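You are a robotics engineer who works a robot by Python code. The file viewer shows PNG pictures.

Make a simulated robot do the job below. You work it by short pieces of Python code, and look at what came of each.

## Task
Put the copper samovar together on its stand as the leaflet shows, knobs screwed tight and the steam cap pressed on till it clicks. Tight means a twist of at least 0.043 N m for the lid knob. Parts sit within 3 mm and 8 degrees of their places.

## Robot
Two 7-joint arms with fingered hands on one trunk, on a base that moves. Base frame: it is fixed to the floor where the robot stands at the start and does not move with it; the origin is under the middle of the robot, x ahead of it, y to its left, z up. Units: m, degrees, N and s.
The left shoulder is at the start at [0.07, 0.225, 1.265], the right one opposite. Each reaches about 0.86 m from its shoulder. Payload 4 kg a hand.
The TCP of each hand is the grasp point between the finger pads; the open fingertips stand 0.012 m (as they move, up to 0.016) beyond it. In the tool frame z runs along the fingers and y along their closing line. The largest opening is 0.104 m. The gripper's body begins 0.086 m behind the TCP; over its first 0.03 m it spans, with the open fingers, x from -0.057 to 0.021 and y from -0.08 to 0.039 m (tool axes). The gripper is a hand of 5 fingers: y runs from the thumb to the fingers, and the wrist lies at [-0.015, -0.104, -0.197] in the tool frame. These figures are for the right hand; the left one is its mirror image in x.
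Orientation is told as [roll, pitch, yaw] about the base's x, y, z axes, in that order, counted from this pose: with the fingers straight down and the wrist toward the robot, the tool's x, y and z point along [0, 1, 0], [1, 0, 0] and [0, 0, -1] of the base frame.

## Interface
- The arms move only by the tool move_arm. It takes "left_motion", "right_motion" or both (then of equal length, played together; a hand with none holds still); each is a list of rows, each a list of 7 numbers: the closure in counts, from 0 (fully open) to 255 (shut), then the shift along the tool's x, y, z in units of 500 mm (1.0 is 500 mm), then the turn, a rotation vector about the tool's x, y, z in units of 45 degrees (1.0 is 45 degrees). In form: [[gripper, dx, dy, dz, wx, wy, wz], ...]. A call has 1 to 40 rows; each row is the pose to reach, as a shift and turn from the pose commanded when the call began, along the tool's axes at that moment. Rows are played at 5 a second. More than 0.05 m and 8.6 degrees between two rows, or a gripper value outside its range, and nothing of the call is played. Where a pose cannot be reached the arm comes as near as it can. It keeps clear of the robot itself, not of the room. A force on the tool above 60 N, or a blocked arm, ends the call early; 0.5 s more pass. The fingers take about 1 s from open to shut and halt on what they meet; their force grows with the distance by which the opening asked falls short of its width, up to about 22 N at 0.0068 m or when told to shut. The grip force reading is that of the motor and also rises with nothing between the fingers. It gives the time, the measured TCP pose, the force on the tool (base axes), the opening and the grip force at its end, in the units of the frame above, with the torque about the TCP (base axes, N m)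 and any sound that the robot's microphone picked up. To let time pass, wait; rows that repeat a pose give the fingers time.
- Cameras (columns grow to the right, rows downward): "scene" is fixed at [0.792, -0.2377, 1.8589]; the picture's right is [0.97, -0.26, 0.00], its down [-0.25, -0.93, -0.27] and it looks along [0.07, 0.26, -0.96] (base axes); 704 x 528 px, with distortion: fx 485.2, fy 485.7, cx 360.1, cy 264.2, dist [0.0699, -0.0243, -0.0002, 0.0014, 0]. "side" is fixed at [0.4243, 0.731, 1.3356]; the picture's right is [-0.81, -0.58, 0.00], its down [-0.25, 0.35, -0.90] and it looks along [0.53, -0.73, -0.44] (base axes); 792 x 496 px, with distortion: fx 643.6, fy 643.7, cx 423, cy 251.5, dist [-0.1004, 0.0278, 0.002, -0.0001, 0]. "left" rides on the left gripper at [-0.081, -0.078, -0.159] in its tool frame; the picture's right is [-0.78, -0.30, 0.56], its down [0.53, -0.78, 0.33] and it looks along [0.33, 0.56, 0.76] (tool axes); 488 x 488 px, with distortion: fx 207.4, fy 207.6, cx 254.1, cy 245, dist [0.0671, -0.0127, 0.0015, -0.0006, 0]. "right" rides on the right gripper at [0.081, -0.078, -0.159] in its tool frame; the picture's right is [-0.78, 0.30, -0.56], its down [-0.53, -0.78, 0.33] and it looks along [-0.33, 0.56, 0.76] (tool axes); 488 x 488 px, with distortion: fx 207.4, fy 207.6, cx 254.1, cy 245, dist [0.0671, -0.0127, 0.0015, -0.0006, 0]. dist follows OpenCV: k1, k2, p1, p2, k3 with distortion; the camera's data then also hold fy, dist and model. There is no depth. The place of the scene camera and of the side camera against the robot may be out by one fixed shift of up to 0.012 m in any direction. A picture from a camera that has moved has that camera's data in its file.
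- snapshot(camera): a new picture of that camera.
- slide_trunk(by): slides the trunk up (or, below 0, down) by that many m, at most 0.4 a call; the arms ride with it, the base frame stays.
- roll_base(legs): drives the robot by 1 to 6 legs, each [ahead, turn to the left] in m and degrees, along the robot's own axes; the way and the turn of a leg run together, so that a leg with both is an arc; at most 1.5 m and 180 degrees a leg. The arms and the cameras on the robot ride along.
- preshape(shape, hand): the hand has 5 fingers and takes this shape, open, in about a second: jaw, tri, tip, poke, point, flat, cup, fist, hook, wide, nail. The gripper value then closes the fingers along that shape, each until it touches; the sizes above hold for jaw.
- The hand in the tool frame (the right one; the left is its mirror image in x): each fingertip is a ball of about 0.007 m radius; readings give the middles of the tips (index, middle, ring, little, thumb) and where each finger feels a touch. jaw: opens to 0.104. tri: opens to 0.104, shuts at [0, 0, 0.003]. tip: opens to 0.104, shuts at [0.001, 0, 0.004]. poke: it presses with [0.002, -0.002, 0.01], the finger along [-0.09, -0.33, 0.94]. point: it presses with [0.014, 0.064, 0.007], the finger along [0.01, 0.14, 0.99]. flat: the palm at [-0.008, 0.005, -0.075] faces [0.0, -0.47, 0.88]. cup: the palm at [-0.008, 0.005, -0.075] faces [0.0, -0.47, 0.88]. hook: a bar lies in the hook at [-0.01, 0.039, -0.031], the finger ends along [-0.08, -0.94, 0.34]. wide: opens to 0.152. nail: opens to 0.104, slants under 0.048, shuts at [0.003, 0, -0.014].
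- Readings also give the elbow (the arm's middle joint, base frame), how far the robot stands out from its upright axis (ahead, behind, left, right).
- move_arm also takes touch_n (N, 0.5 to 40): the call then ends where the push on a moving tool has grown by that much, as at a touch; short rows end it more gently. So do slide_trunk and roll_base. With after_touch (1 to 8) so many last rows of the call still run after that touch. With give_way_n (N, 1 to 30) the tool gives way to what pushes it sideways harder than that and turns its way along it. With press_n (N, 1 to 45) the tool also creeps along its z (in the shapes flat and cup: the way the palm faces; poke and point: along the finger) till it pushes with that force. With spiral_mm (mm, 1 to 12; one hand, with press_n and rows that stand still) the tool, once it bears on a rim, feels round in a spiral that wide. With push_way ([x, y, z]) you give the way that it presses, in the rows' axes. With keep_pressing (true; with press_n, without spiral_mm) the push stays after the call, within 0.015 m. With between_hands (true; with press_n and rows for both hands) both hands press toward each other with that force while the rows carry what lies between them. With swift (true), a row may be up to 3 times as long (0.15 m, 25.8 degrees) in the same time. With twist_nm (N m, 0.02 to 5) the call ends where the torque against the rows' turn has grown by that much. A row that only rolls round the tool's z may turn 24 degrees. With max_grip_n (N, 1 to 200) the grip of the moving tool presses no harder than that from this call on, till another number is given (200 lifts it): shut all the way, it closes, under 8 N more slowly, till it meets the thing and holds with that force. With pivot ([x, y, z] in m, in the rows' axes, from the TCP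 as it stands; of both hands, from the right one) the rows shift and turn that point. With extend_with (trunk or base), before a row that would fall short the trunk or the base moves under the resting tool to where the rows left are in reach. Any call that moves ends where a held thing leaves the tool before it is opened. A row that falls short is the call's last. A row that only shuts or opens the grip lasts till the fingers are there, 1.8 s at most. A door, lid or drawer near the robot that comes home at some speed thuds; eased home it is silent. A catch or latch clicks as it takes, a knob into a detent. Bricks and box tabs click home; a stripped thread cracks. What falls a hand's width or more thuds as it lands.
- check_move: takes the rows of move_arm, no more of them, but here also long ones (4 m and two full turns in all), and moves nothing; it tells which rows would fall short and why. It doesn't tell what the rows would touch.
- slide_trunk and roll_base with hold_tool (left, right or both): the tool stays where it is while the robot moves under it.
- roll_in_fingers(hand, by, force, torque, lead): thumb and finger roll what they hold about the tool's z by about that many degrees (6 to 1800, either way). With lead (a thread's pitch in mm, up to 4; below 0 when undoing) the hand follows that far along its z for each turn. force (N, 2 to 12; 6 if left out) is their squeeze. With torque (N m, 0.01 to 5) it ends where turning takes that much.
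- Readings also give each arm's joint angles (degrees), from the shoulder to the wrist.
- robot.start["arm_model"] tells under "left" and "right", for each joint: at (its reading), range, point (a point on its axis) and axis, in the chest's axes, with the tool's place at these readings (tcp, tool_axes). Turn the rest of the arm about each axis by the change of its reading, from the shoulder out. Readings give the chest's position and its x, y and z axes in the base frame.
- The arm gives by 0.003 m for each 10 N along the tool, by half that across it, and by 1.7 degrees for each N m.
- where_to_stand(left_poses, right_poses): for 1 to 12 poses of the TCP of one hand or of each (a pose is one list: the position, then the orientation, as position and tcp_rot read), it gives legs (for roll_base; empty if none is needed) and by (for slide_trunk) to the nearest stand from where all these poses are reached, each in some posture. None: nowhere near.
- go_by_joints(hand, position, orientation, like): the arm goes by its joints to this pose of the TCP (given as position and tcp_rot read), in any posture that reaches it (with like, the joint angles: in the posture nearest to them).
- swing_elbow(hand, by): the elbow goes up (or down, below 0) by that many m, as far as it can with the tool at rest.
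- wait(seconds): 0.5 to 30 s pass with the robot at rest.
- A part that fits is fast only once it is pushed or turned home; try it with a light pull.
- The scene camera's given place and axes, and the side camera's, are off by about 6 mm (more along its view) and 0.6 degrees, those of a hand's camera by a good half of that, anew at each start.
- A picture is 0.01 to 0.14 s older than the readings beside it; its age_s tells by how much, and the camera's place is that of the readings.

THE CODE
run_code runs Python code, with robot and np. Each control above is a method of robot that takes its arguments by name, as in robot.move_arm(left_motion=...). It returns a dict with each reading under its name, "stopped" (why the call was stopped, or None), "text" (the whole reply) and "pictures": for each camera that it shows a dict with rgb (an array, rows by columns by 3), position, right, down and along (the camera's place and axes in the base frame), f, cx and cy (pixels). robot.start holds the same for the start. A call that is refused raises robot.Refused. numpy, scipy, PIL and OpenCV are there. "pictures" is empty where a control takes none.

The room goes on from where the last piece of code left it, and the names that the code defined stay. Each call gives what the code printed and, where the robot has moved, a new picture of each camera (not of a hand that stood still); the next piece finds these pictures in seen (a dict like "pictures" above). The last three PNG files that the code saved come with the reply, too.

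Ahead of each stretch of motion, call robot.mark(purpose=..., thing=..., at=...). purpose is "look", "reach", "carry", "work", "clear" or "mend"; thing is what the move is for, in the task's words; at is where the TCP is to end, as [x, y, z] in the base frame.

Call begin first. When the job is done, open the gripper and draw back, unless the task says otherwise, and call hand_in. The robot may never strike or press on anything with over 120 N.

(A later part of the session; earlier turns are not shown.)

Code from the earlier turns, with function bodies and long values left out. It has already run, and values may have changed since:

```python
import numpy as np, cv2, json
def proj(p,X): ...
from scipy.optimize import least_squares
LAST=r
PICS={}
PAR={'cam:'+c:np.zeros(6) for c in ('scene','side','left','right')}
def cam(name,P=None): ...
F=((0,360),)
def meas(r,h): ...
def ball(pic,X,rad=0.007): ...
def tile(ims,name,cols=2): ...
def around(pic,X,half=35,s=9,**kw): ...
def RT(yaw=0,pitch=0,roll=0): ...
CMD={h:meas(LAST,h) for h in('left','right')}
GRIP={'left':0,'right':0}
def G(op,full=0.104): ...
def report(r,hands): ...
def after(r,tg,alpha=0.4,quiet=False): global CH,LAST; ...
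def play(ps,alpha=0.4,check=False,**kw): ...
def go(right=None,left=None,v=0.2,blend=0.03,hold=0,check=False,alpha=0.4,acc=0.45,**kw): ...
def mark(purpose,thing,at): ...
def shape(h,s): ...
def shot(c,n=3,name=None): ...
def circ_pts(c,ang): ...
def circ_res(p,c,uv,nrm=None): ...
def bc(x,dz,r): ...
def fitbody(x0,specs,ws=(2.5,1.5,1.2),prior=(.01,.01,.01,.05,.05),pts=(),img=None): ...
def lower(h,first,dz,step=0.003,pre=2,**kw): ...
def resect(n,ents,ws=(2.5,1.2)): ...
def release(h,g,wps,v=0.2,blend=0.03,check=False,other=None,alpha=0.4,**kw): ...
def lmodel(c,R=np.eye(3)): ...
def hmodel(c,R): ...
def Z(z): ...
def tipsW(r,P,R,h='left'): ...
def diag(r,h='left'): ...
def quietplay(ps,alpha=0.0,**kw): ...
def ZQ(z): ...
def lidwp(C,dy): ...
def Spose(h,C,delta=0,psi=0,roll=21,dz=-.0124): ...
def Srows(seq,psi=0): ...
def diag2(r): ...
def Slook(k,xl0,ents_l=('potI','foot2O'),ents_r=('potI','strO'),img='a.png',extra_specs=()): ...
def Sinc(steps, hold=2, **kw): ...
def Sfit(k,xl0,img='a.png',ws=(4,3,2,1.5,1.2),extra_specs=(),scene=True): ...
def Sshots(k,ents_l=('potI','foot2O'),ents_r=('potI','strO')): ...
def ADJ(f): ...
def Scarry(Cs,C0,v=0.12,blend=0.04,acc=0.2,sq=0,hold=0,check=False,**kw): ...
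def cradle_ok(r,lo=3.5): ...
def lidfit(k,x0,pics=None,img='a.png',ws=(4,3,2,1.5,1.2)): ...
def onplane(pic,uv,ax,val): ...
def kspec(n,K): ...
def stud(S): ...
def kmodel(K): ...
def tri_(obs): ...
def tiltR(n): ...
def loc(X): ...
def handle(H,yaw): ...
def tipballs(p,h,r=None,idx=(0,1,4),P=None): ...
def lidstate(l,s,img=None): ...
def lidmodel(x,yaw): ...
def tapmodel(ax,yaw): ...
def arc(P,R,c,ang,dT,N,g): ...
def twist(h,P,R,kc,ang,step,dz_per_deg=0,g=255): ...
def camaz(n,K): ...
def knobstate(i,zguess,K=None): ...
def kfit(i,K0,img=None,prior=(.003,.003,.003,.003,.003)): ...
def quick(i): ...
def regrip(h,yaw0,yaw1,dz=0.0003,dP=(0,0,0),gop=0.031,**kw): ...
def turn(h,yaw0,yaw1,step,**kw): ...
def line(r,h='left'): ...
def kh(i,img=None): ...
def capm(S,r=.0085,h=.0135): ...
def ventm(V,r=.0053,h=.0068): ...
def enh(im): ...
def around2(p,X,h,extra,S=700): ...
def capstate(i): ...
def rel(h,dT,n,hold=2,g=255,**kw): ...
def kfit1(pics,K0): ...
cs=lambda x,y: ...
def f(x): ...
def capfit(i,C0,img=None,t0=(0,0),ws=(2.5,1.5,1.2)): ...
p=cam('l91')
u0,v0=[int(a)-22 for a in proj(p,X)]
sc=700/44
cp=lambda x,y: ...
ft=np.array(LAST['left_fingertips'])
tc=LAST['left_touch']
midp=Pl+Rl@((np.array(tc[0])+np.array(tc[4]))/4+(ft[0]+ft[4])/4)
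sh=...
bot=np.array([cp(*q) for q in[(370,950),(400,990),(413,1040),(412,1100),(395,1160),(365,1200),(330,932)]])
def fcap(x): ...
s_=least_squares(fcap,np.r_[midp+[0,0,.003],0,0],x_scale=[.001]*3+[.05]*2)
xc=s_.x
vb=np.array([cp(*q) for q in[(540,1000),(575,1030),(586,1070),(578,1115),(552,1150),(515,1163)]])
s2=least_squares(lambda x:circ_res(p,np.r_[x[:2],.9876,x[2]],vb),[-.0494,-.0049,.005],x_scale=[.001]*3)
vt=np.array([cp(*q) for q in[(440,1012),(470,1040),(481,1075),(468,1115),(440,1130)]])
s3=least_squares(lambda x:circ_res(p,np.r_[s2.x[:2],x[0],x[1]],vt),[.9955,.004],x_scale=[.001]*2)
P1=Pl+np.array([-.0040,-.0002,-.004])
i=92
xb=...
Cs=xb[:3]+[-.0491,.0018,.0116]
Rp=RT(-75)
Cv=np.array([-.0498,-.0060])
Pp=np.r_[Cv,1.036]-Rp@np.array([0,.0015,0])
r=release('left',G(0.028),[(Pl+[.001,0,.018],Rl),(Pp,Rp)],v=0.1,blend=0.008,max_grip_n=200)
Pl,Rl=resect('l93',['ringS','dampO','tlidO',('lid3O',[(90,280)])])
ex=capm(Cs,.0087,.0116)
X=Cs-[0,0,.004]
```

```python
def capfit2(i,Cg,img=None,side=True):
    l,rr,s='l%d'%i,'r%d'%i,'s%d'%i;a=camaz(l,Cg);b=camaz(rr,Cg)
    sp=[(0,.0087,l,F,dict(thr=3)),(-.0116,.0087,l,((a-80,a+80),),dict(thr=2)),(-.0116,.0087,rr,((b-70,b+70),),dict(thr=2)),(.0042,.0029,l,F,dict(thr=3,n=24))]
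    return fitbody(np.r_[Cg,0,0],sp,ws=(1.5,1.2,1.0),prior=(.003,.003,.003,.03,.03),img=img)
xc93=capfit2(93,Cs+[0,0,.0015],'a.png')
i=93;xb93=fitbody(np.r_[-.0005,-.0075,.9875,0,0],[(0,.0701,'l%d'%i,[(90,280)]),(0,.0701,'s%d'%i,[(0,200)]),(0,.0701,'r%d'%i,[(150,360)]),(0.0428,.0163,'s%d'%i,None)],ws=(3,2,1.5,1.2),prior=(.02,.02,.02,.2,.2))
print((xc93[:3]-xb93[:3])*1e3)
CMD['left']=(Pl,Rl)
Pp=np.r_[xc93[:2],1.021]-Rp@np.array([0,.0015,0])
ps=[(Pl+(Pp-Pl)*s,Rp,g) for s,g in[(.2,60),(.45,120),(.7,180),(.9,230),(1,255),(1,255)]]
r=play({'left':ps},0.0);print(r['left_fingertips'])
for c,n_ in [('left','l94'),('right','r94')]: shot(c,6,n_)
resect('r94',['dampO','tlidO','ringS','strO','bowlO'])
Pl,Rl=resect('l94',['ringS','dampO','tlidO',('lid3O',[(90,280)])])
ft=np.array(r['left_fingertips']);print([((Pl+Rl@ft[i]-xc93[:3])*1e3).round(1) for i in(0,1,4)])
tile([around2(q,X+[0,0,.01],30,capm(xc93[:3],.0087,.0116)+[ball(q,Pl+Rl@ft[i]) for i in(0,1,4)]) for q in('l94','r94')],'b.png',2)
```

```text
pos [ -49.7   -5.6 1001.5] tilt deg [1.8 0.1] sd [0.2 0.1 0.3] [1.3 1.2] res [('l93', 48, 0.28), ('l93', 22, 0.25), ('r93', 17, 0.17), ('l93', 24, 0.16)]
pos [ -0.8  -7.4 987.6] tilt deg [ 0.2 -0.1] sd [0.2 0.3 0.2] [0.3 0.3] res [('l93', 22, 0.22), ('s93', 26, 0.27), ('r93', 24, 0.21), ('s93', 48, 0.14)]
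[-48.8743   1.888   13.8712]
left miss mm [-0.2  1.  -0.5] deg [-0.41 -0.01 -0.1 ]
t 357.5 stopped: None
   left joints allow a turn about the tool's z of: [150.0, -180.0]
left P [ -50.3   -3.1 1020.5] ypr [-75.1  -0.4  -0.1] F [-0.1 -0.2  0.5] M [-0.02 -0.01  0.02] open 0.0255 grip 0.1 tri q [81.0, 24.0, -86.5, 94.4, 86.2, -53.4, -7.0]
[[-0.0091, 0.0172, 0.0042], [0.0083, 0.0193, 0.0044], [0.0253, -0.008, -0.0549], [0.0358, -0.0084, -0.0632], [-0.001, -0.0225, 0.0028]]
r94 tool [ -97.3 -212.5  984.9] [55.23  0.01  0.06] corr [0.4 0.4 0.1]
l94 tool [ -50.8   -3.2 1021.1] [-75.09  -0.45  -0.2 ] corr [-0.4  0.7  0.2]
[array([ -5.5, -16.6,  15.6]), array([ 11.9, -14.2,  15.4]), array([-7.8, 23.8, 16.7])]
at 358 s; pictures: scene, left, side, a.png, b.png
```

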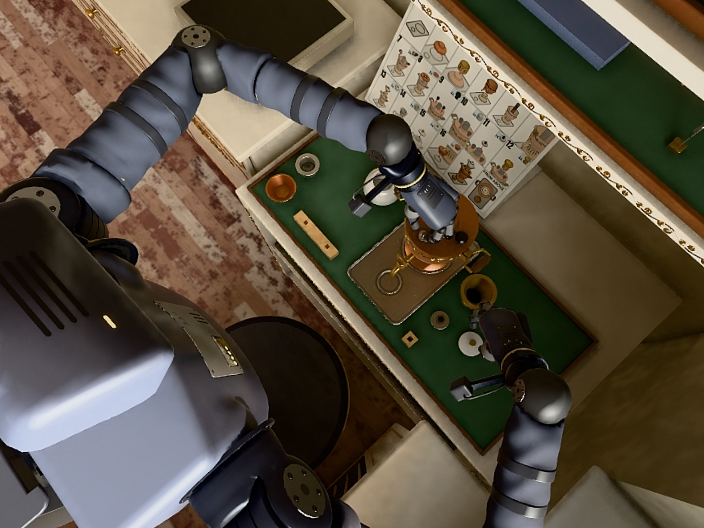

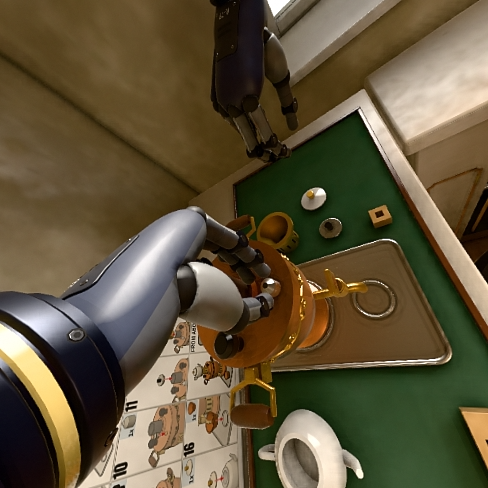

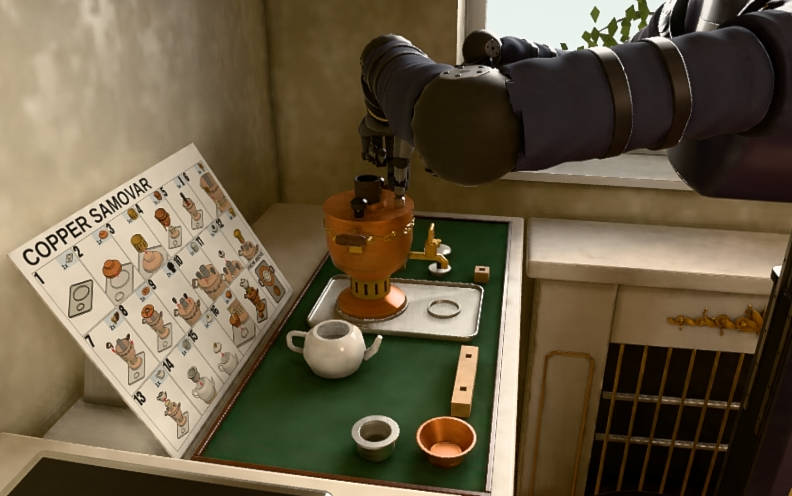

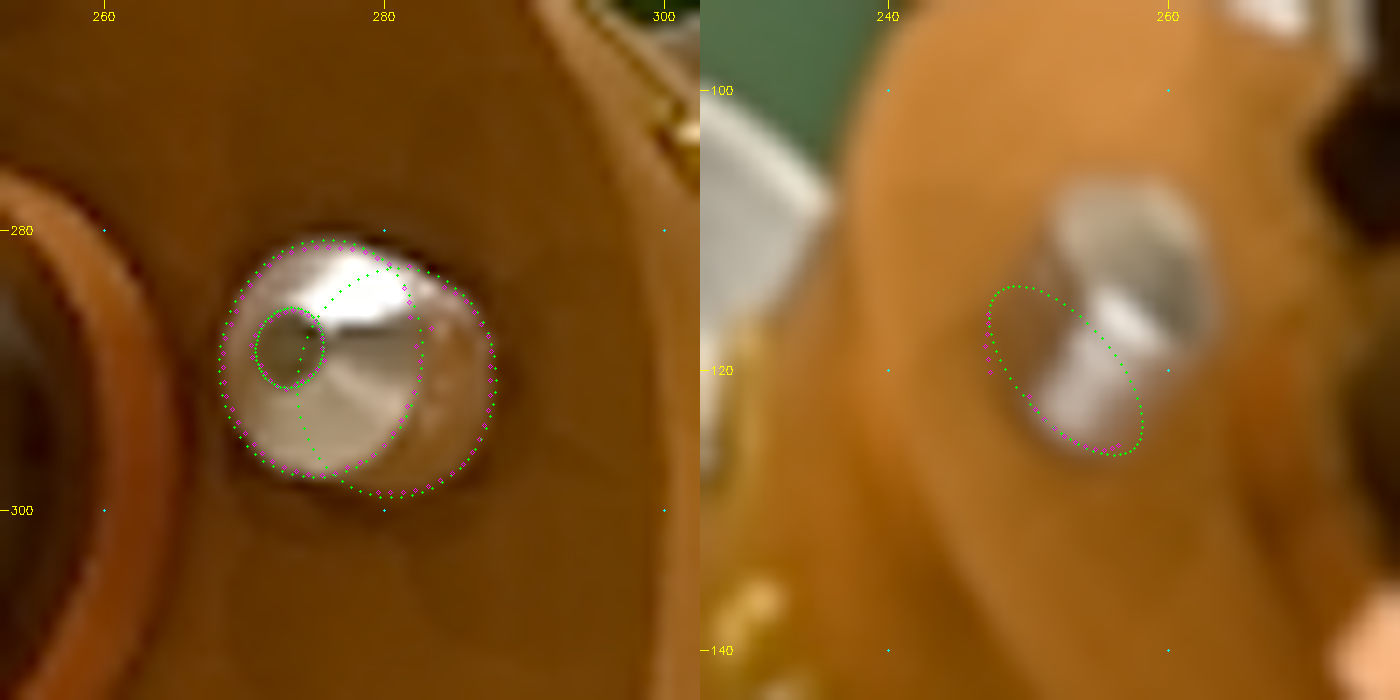

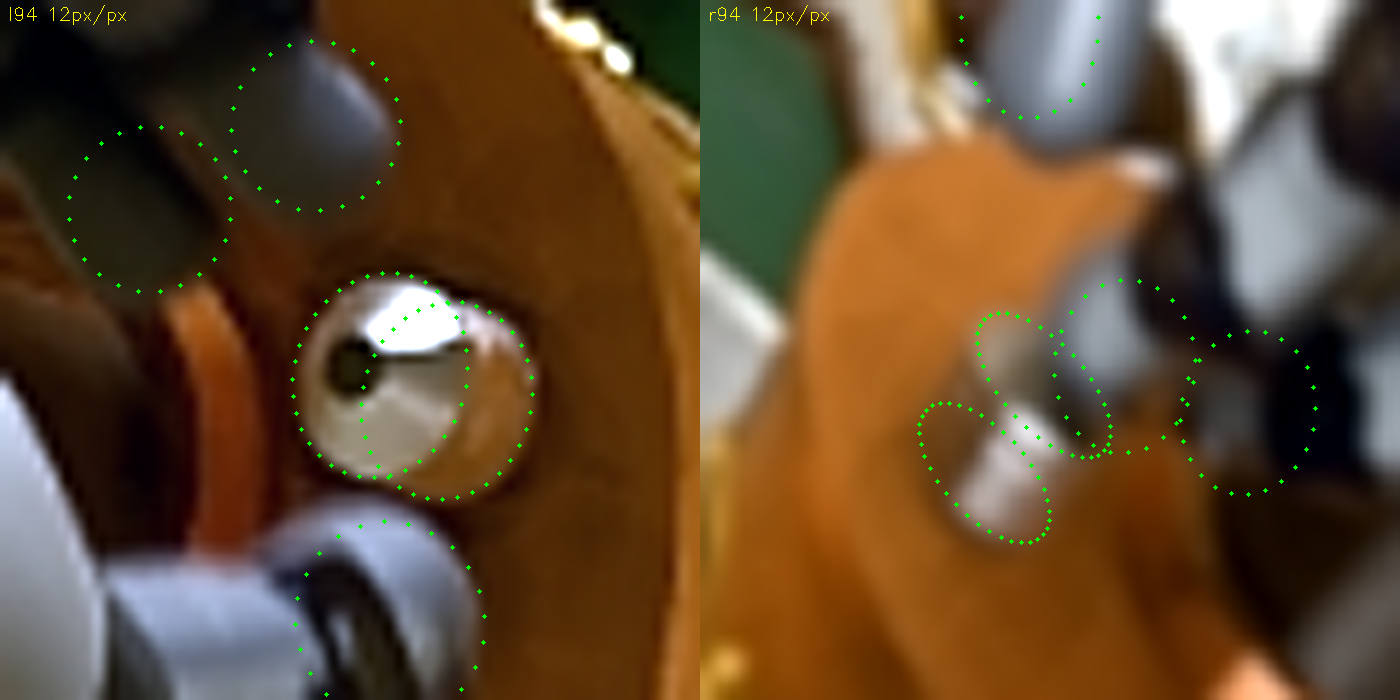

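```python
CMD['left']=(Pl,Rl)
Pp=np.r_[xc93[:2],1.020]-Rp@np.array([0,.0015,0])
r=play({'left':[(Pp,Rp,255),(Pp,Rp,255)]},0.0,max_grip_n=200);print(r['left_fingertips'])
for c,n_ in [('left','l95'),('right','r95')]: shot(c,6,n_)
resect('r95',['dampO','tlidO','ringS','strO','bowlO'])
Pl,Rl=resect('l95',['ringS','dampO','tlidO',('lid3O',[(90,280)])])
ft=np.array(r['left_fingertips']);print([((Pl+Rl@ft[i]-xc93[:3])*1e3).round(1) for i in(0,1,4)])
tile([around2(q,X+[0,0,.01],30,capm(xc93[:3],.0087,.0116)+[ball(q,Pl+Rl@ft[i]) for i in(0,1,4)]) for q in('l95','r95')],'b.png',2)
```

```text
left miss mm [1.6 0.5 0.7] deg [ 0.29  0.08 -0.1 ]
t 358.9 stopped: None
   left joints allow a turn about the tool's z of: [150.0, -180.0]
left P [ -48.5   -3.6 1020.7] ypr [-75.1   0.3  -0. ] F [-0.5 -0.8  0.1] M [0.01 0.   0.03] open 0.0 grip 22.3 tri q [81.3, 23.4, -86.7, 93.8, 86.1, -54.0, -6.9]
[[-0.0076, 0.003, 0.0041], [0.007, 0.0022, 0.0034], [0.0251, -0.0072, -0.0582], [0.036, -0.008, -0.0648], [-0.001, -0.0038, 0.0022]]
r95 tool [ -97.4 -212.3  985. ] [55.23  0.03  0.06] corr [0.4 0.4 0.2]
l95 tool [ -50.    -3.8 1020.3] [-75.07   0.32  -0.06] corr [-0.9  1.2 -0.2]
[array([-6.9, -3.1, 14.8]), array([ 7. ,  1.4, 15.5]), array([-2.2,  5.2, 16.7])]
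at 359 s; pictures: scene, left, side, b.png
```

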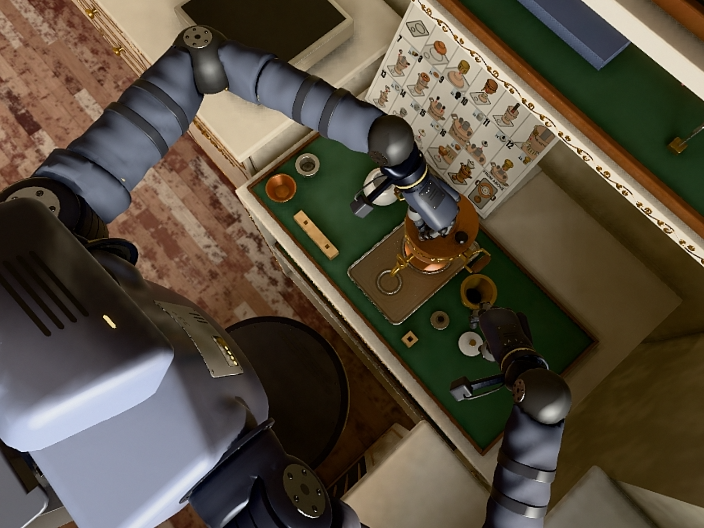

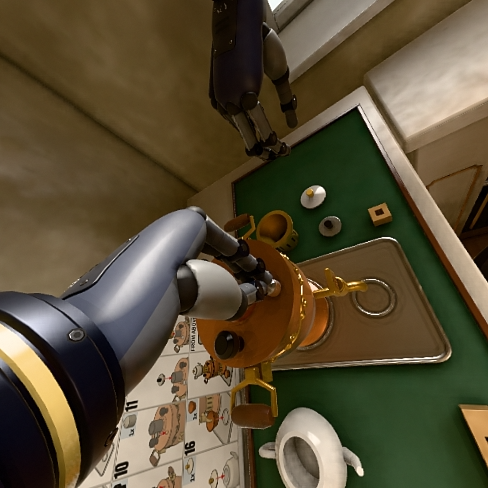

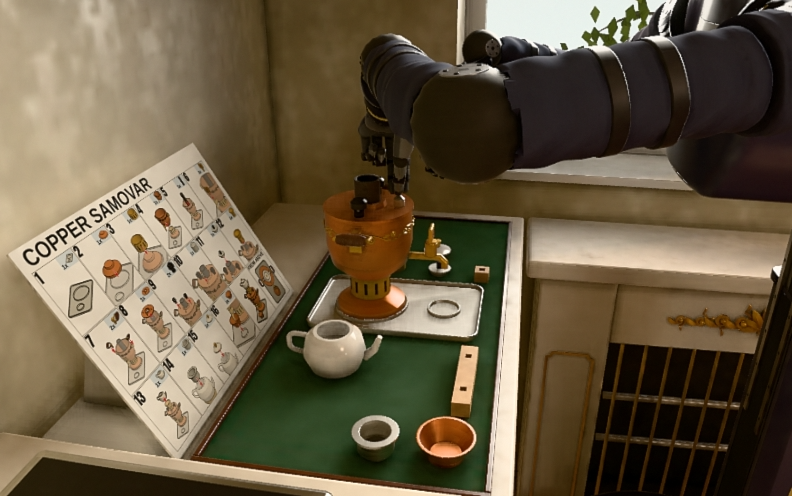

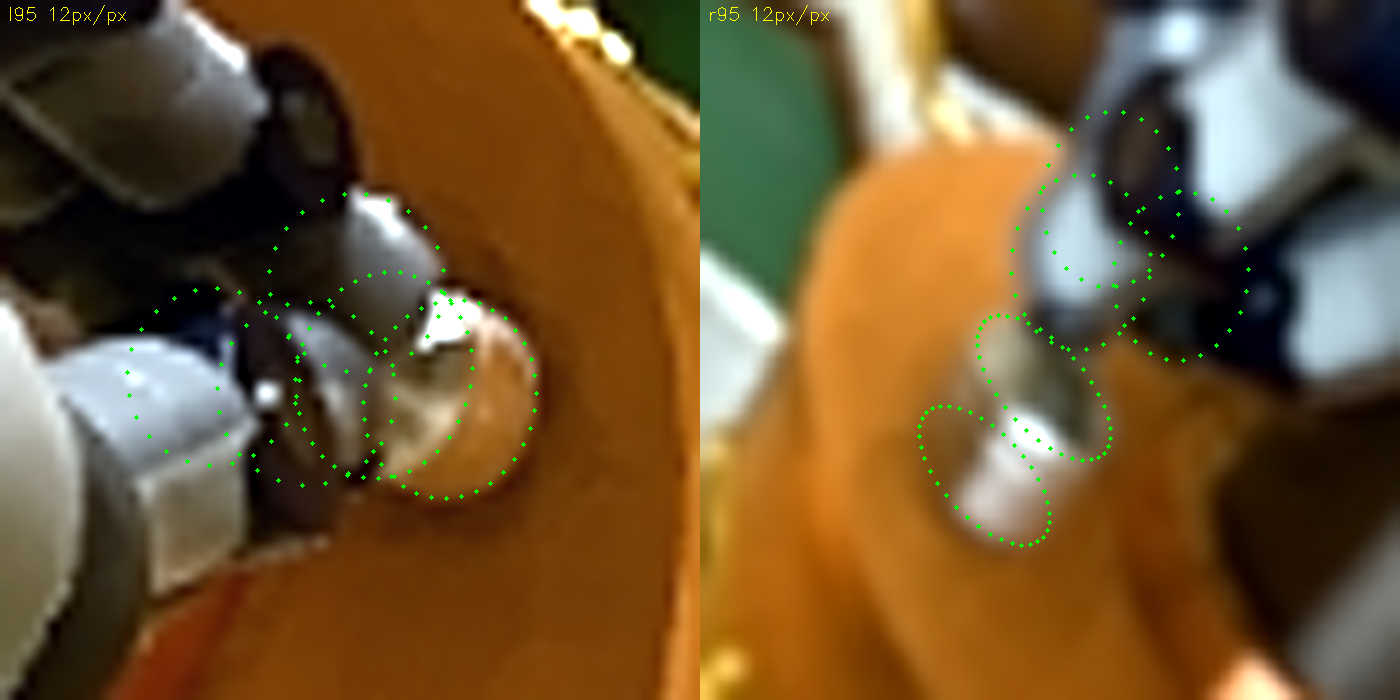

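```python
CMD['left']=(Pl,Rl)
mark('work','steam cap (press on from above)',Pl-[0,0,.010])
r=lower('left',(Pl+[.0006,0,-.002],Rp),0.009,0.002,pre=1,touch_n=3)
print(r['left_fingertips'])
if r['stopped']:
    R_=meas(r,'left')[1];d=R_.T@np.array([.0014,.0003,0])/0.5
    r=robot.move_arm(left_motion=[[255,*[float(x) for x in d*min(k/4,1)],0,0,0] for k in range(1,8)],press_n=16)
    after(r,{},quiet=True);report(r,['left']);print(r['left_fingertips']);print([k for k in r if not k.startswith(('left','right'))])
for c,n_ in [('left','l96'),('right','r96'),('side','s96')]: shot(c,8,n_)
resect('r96',['dampO','tlidO','ringS','strO','bowlO'])
Pl,Rl=resect('l96',['ringS','dampO','tlidO'])
i=96;xb=fitbody(np.r_[-.0005,-.0075,.9875,0,0],[(0,.0701,'l%d'%i,[(90,280)]),(0,.0701,'s%d'%i,[(0,200)]),(0,.0701,'r%d'%i,[(150,360)]),(0.0428,.0163,'s%d'%i,None)],ws=(3,2,1.5,1.2),prior=(.02,.02,.02,.2,.2))
Cq=xc93[:3]+xb[:3]-xb93[:3]
tile([around2(q,X+[0,0,.004],20,e) for e in(capm(Cq,.0087,.0116),[]) for q in('l96','r96')],'b.png',2)
```

```text
left miss mm [ 1.6 -1.8  6.7] deg [-0.02 -0.32  0.4 ]
t 360.5 stopped: stopped in row 5 (left hand): the force on the tool changed by as much as was asked; the commanded pose now lies on the row's line, as far along as the tool got
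   left joints allow a turn about the tool's z of: [150.0, -180.0]
   stopped in row 5 (left hand): the force on the tool changed by as much as was asked; the commanded pose now lies on the row's line, as far along as the tool got
left P [ -47.8   -5.6 1016. ] ypr [-74.6  -0.1   0.3] F [-0.   0.6  0.5] M [ 0.01 -0.02  0.02] open 0.0 grip 11.5 tri q [80.7, 23.6, -86.8, 94.1, 84.9, -53.2, -6.3]
[[-0.0083, 0.0022, 0.0042], [0.0089, 0.0001, 0.0031], [0.0246, -0.0049, -0.0621], [0.0366, -0.0059, -0.0692], [-0.0002, -0.0041, 0.0016]]
t 362.2 stopped: None
   left_mean force: [-1.63, 0.1, 15.82]
   left_touch: [-, -, -, -, [-0.0015, -0.0027, 0.0063]]
   right_mean force: [0.37, 0.25, -0.19]
   left joints allow a turn about the tool's z of: [150.0, -180.0]
   heard: snap
left P [ -49.5   -5.3 1012.3] ypr [-74.7  -0.5   0.6] F [-1.8  1.3 14.4] M [ 0.03  0.05 -0.01] open 0.0 grip 5.0 tri q [80.0, 23.5, -86.8, 93.7, 84.5, -52.6, -6.8]
[[-0.0107, 0.0017, 0.0039], [0.0088, 0.001, 0.0039], [0.0239, -0.0055, -0.0588], [0.0367, -0.0086, -0.0655], [-0.0015, -0.0042, 0.0019]]
['stopped', 'text', 't', 'trunk travel left (down, up)', 'robot x, y, heading', 'stands out', 'chest position', 'chest axes', 'heard', 'pictures']
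r96 tool [ -98.9 -212.1  985.3] [55.24 -0.06 -0.  ] corr [0.2 0.2 0.4]
l96 tool [ -49.1   -5.5 1012.4] [-74.73  -0.42   0.54] corr [-0.1  0.5 -0. ]
pos [ -1.1  -8.5 987.2] tilt deg [ 0.3 -0. ] sd [0.2 0.3 0.2] [0.3 0.3] res [('l96', 26, 0.21), ('s96', 26, 0.21), ('r96', 24, 0.47), ('s96', 48, 0.19)]
at 362 s; pictures: scene, left, side, b.png
```

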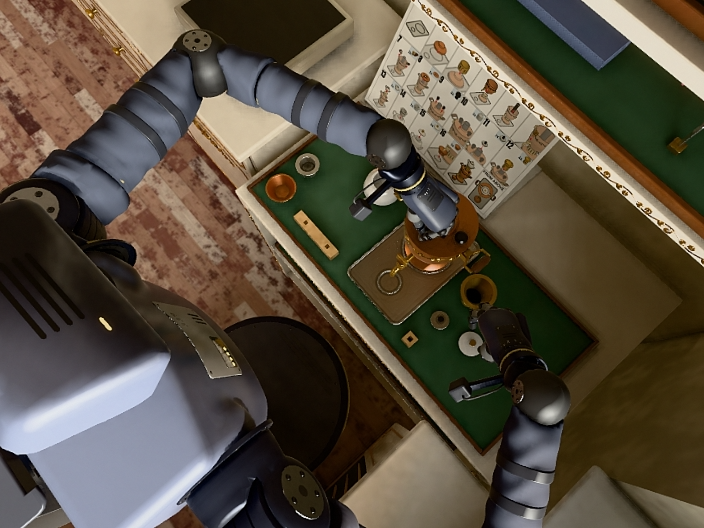

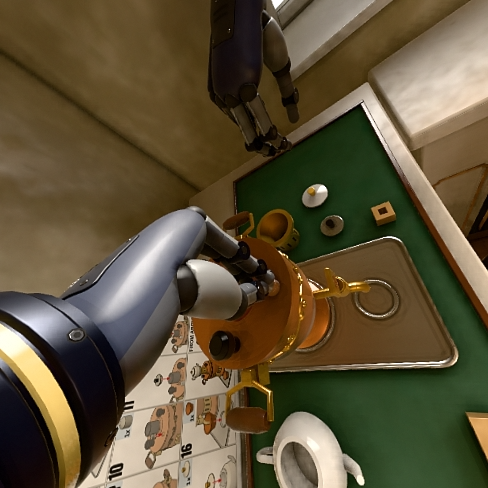

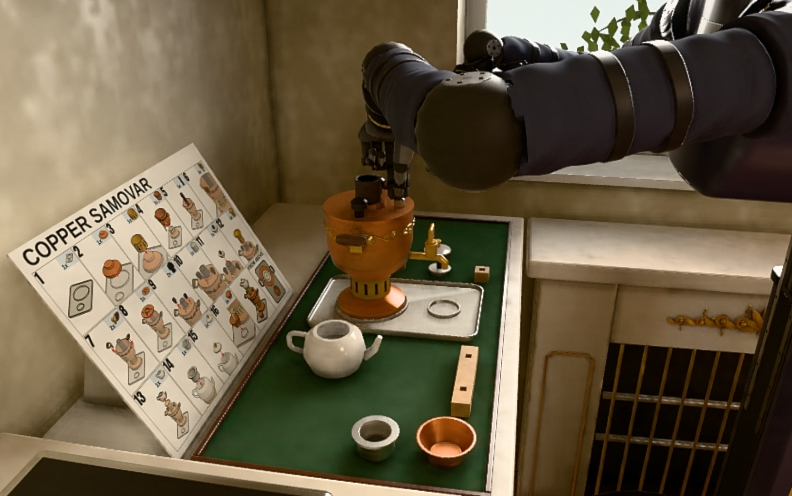

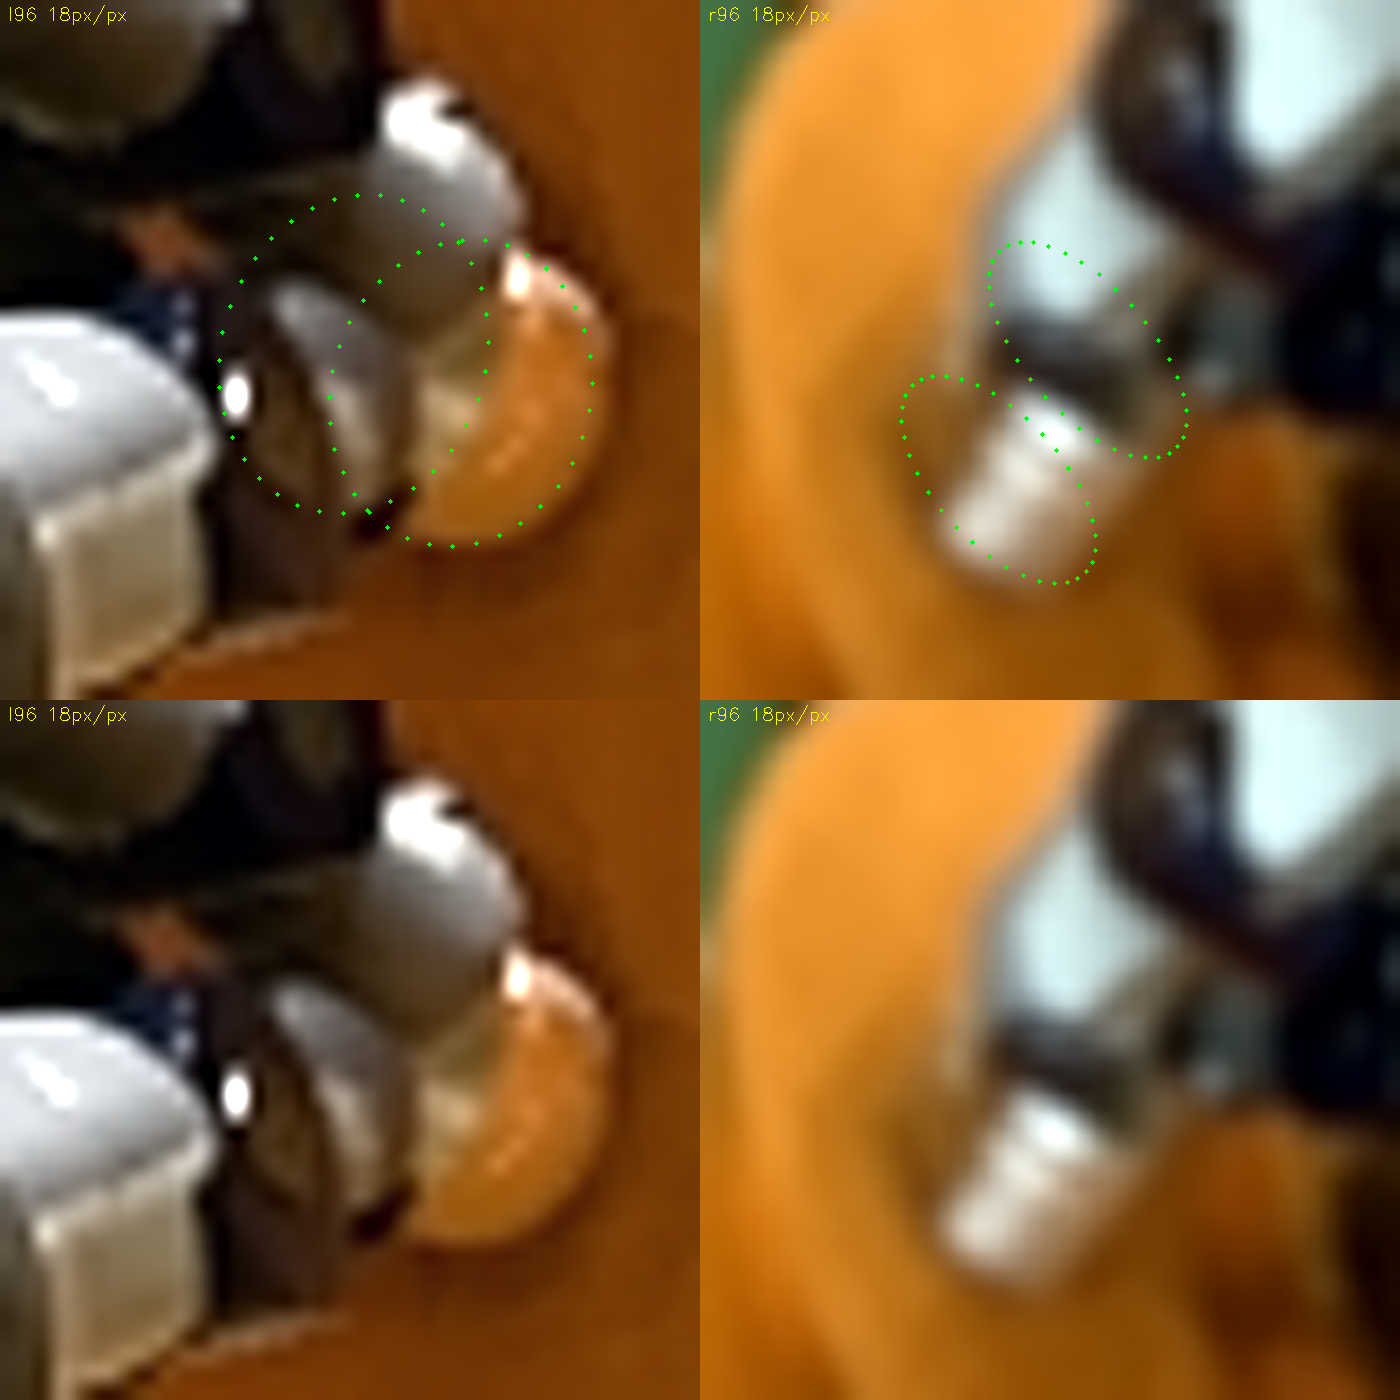

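```python
D0=PAR['c:dampO'][:3].copy();print(PAR['c:dampO'])
def dampm(D,hk=.0125): return [np.r_[D,.0204],np.r_[D+[0,0,hk],.005],np.r_[D+[0,0,.001],.005],np.r_[D[:2],.8076,.0152]]
names=['r64','r66','r68','l68','l77','l88','l70','s79','c79']
ims=[]
for q in names:
    try:
        u,v=proj(cam(q),D0);h=int(1.7*np.abs(proj(cam(q),circ_pts(PAR['c:dampO'],np.arange(0,6.3,.3)))-[u,v]).max())
        im=around(q,D0,h,230/h,extra=dampm(D0));cv2.putText(im,q,(10,440),0,1,(255,255,0),2);ims.append(im)
    except Exception as e: print(q,e)
tile(ims,'a.png',3)
K0=PAR['c:crownO'][:3].copy()
ims=[]
for q in ['r64','r66','l79','l88','l75','l93']:
    im=around(q,K0-[0,0,.03],55 if q[0]=='r' else 40,230/(55 if q[0]=='r' else 40),extra=[PAR['c:crownO'],np.r_[K0[:2],.8076,.026]]);cv2.putText(im,q,(10,440),0,1,(255,255,0),2);ims.append(im)
tile(ims,'b.png',3)
```

```text
[-0.0949 -0.1429  0.819   0.0204]
at 362 s; pictures: b.png
```

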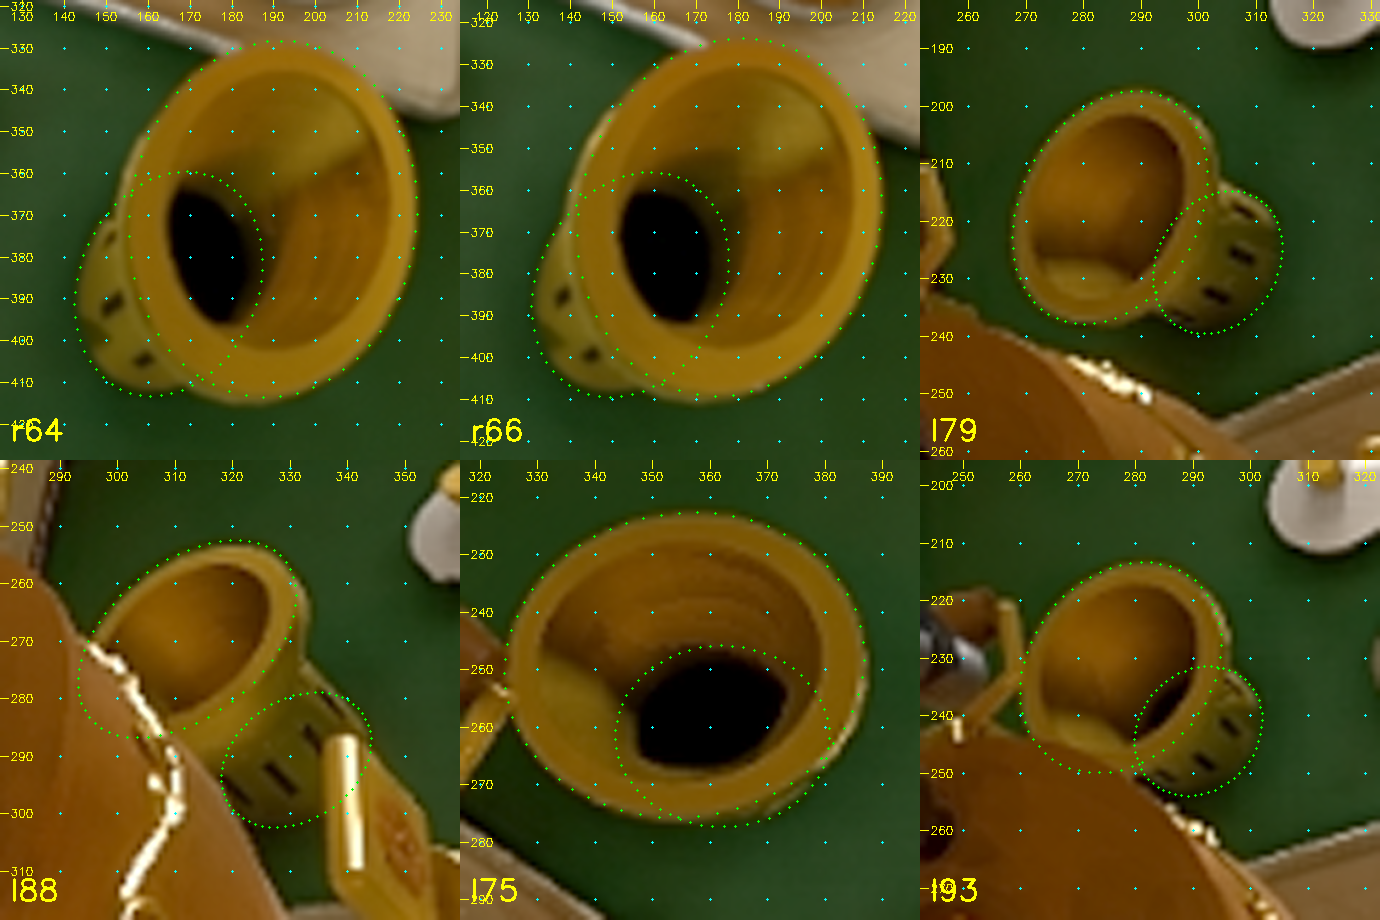

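View /workdir/runs/start0/a.png

```text
read_image /workdir/runs/start0/a.png failed: ret.returncode=1, ret.stderr=b'convert: the picture is 1380x6171 pixels; each side may be at most 4096\n'
```

```python
ims=[]
for q in ['r64','r66','r68','l68','l88','l70']:
    u,v=proj(cam(q),D0);Hh,Ww=PICS[q]['rgb'].shape[:2];h=int(1.6*np.abs(proj(cam(q),circ_pts(PAR['c:dampO'],np.arange(0,6.3,.3)))-[u,v]).max())
    h=int(min(h,u-1,v-1,Ww-u-1,Hh-v-1));ims.append(around2(q,D0,h,dampm(D0),S=520))
tile(ims,'d.png',3)
```

```text
at 362 s; pictures: d.png
```

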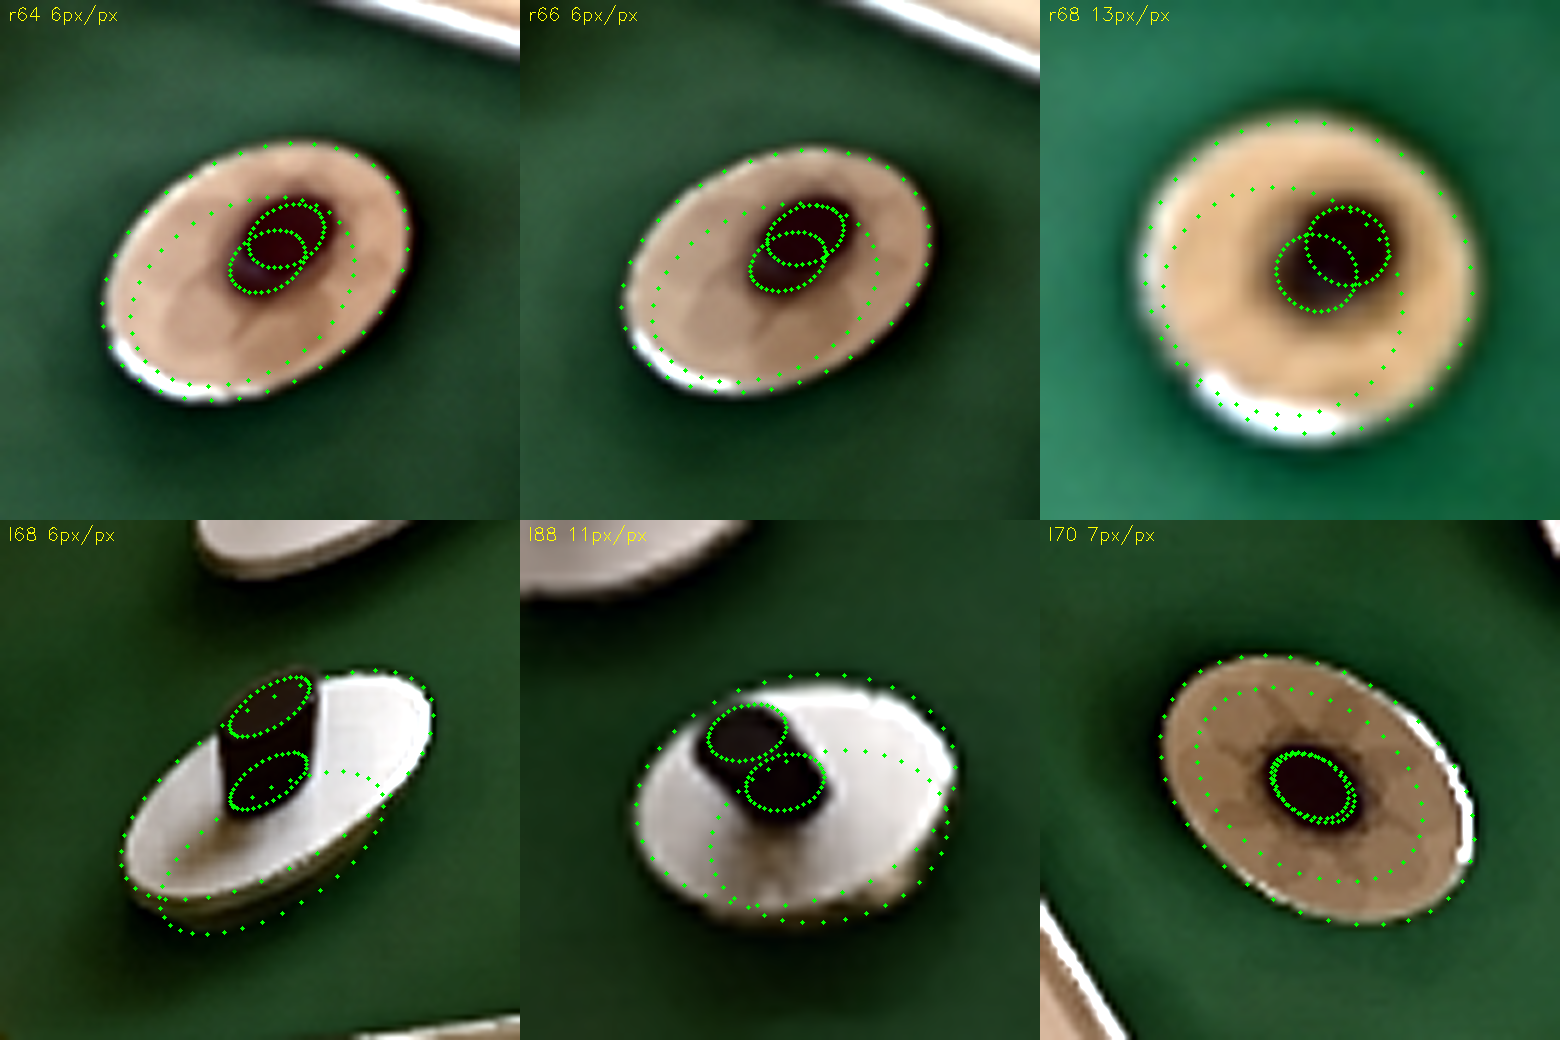

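View /workdir/runs/start0/d.png

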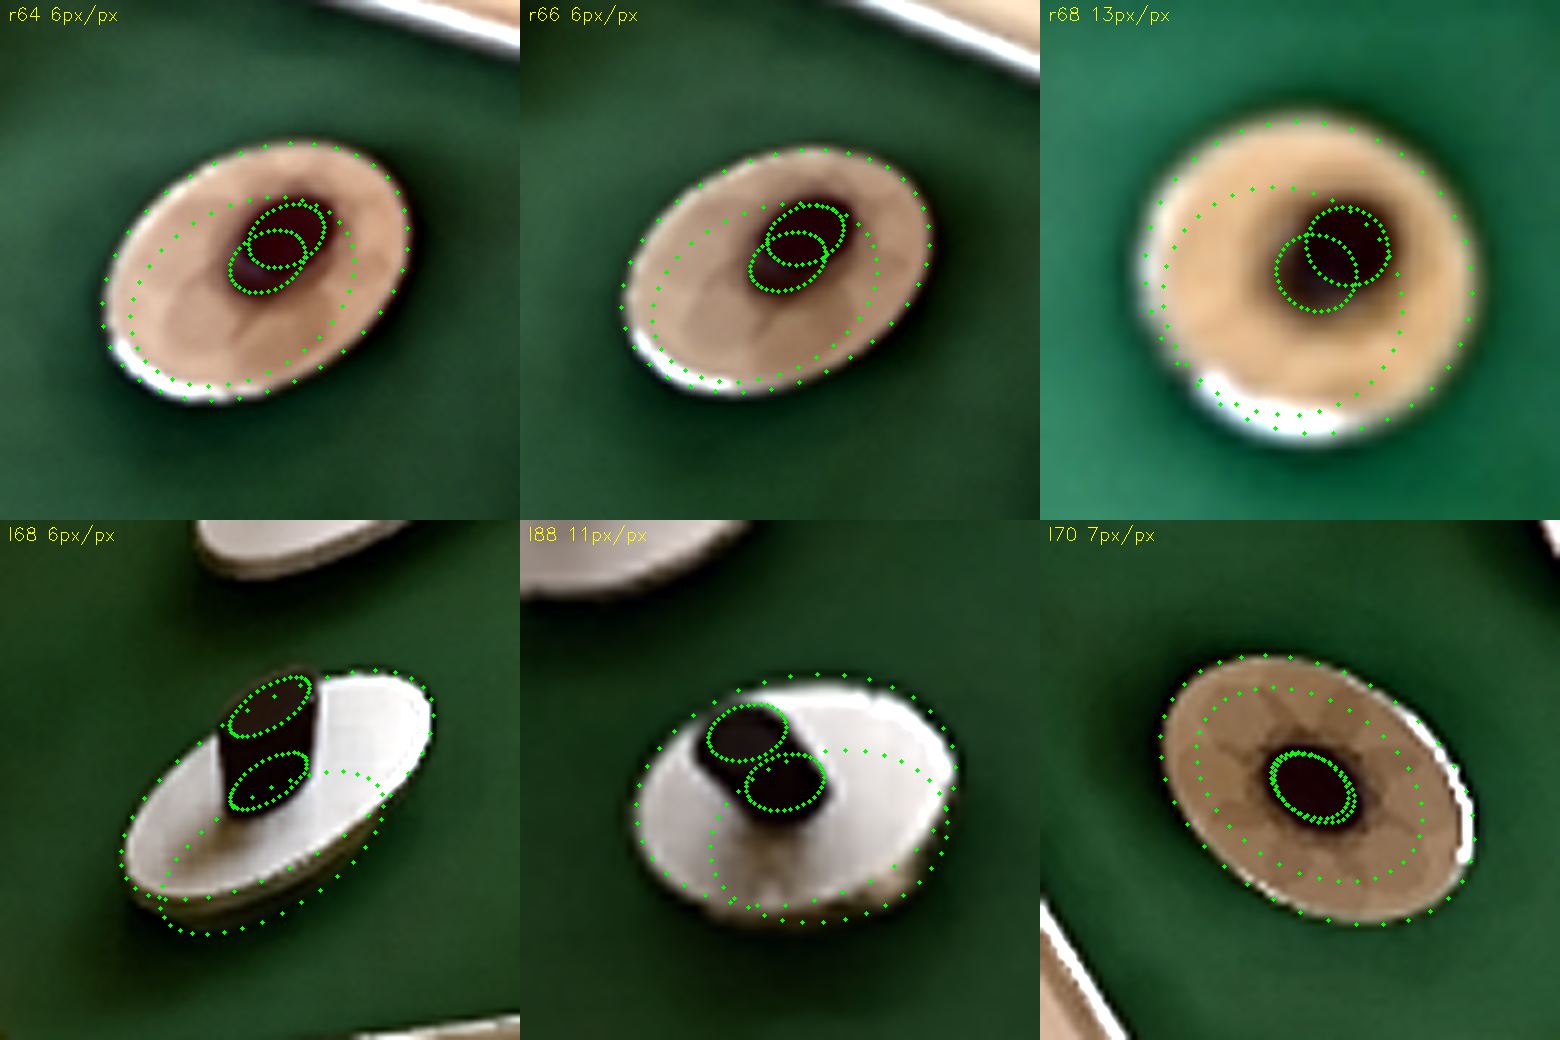

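```python
DK=np.array([D0[0],D0[1],.8317])
Rd=RT(5,-4)
Pdg=np.array([DK[0],DK[1],.8288])-0.0034*Rd[:,2];Pdh=Pdg+[0,0,.022]
mark('reach','damper',Pdh)
shape('right','tip')
CMD['right']=meas(LAST,'right')
# the left's commanded pose lies 8 mm under the measured one while it presses
CMD['left']=(Pl+[.0014,0,-.008],Rl);GRIP['left']=255
Plp=np.array([-.015,.205,1.0]);Rlp=RT(-80)
wl=[(Pl+[0,0,.035],Rl,255),((-.05,.11,1.05),RT(-78),128),(Plp,Rlp,0)]
wr=[((-.106,-.165,.94),RT(20,-3),G(0.04)),((Pdh[0]-.003,Pdh[1],.895),Rd,G(0.024)),(Pdh,Rd,G(0.024))]
go(left=wl,right=wr,v=0.17,blend=0.02,check=True)
```

```text
right tip 0.1012 [[-0.0006, 0.0561, 0.0038], [-0.0086, -0.0043, -0.0447], [-0.0252, -0.0075, -0.056], [-0.0365, -0.0081, -0.0617], [-0.0005, -0.0599, 0.0019]]
every row is in reach
left fingertips at the last pose, as now bent (base frame): [[0.916, 0.211, 0.996], [0.93, 0.223, 0.996], [0.94, 0.238, 1.059], [0.948, 0.247, 1.065], [0.919, 0.221, 0.998]]
right fingertips at the last pose, as now bent (base frame): [[1.054, -0.101, 0.855], [1.004, -0.142, 0.899], [1.009, -0.157, 0.91], [1.014, -0.168, 0.916], [0.955, -0.161, 0.848]]
at 363 s; pictures: scene, right, side
```

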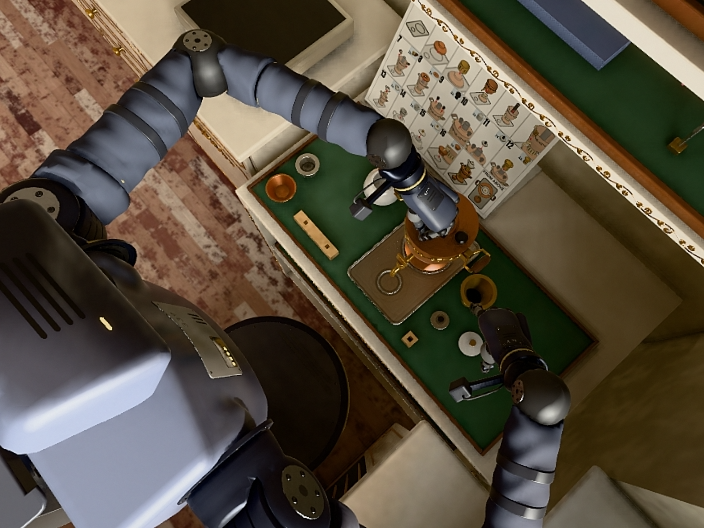

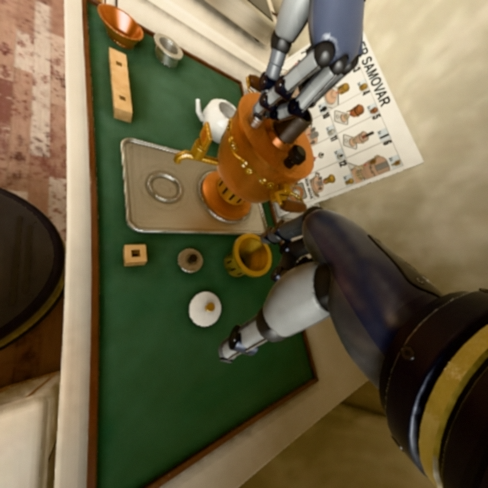

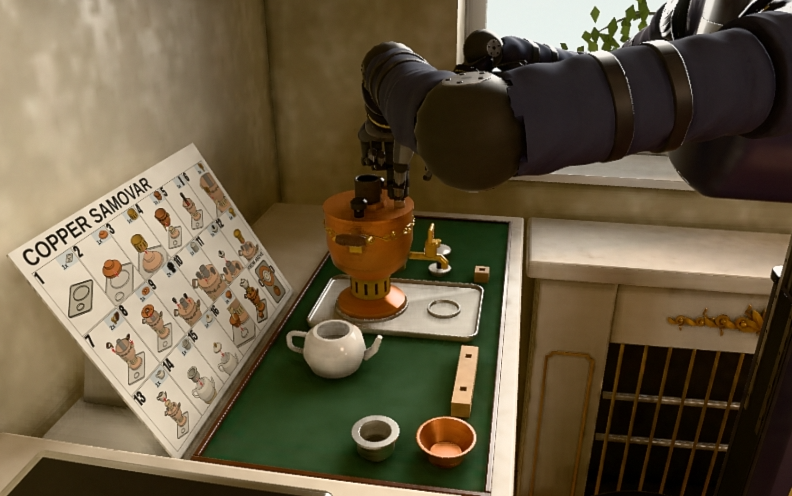

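```python
r=go(left=wl,right=wr,v=0.17,blend=0.02,max_grip_n=200)
print(r['right_fingertips'])
for c,n_ in [('left','l97'),('right','r97'),('side','s97'),('scene','c97')]: shot(c,8,n_)
Pr,Rr=resect('r97',['dampO','ringS'])
Pl,Rl=resect('l97',['ringS','dampO','potI','strO'])
xb=fitbody(np.r_[-.0008,-.0078,.9875,0,0],[(0,.0701,'c97',[(0,360)]),(0.0428,.0163,'c97',None),(0,.0701,'l97',[(0,270)]),(0.0428,.0163,'l97',None)],ws=(2,1.5,1.2),prior=(.02,.02,.02,.2,.2))
Cq=xc93[:3]+xb[:3]-xb93[:3]
def dampm(D,hk=.0127): return [np.r_[D,.0204],np.r_[D+[0,0,hk],.006],np.r_[D+[0,0,.0003],.006],np.r_[D-[0,0,.0114],.015]]
tile([around2('r97',D0,45,dampm(D0)+tipballs('r97','right',idx=(0,4),P=(Pr,Rr))),around2('l97',xb[:3],60,capm(Cq,.0087,.0116)+[bc(xb,0,.0701),bc(xb,.0428,.0163)]),around2('l97',Cq-[0,0,.005],14,capm(Cq,.0087,.0116)),around2('r97',Cq-[0,0,.005],22,capm(Cq,.0087,.0116)) if 25<proj(cam('r97'),Cq)[1]<460 and 25<proj(cam('r97'),Cq)[0]<460 else np.zeros((700,700,3),np.uint8)],'a.png',2)
```

```text
right miss mm [1.6 0.4 0.7] deg [-0.01  0.1   0.  ]
left miss mm [ 0.7  3.6 -1.2] deg [0.11 0.53 0.2 ]
t 365.6 stopped: None
   left joints allow a turn about the tool's z of: [130.0, -200.0]
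   right joints allow a turn about the tool's z of: [90.0, -230.0]
right P [ -93.5 -142.5  854.9] ypr [ 5.  -3.9  0. ] F [-0.1 -0.   0.5] M [-0.02  0.04 -0.02] open 0.0249 grip 0.0 tip q [6.7, 37.0, -32.5, 120.1, 9.5, -69.9, 41.0]
left P [-14.3 208.6 998.8] ypr [-79.8   0.2  -0.5] F [-0.   0.2 -0.2] M [-0.04 -0.01 -0.01] open 0.0975 grip 0.1 tri q [74.5, 47.1, -78.9, 88.9, 105.4, -62.4, -46.1]
[[0.0007, 0.0113, 0.0024], [-0.009, -0.0035, -0.0482], [-0.0252, -0.0075, -0.056], [-0.0365, -0.0081, -0.0617], [0.0005, -0.0144, 0.0011]]
r97 tool [ -93.9 -142.7  854.2] [ 5.05 -3.88  0.01] corr [-0.3 -0.2 -0.5]
l97 tool [-15.2 208.  998.3] [-79.95   0.29  -0.49] corr [-0.2  0.1 -0.3]
pos [ -0.5  -8.  986.1] tilt deg [ 0.1 -0. ] sd [0.2 0.2 0.2] [0.2 0.3] res [('c97', 45, 0.14), ('c97', 48, 0.29), ('l97', 36, 0.28), ('l97', 48, 0.18)]
at 366 s; pictures: scene, right, left, side, a.png
```

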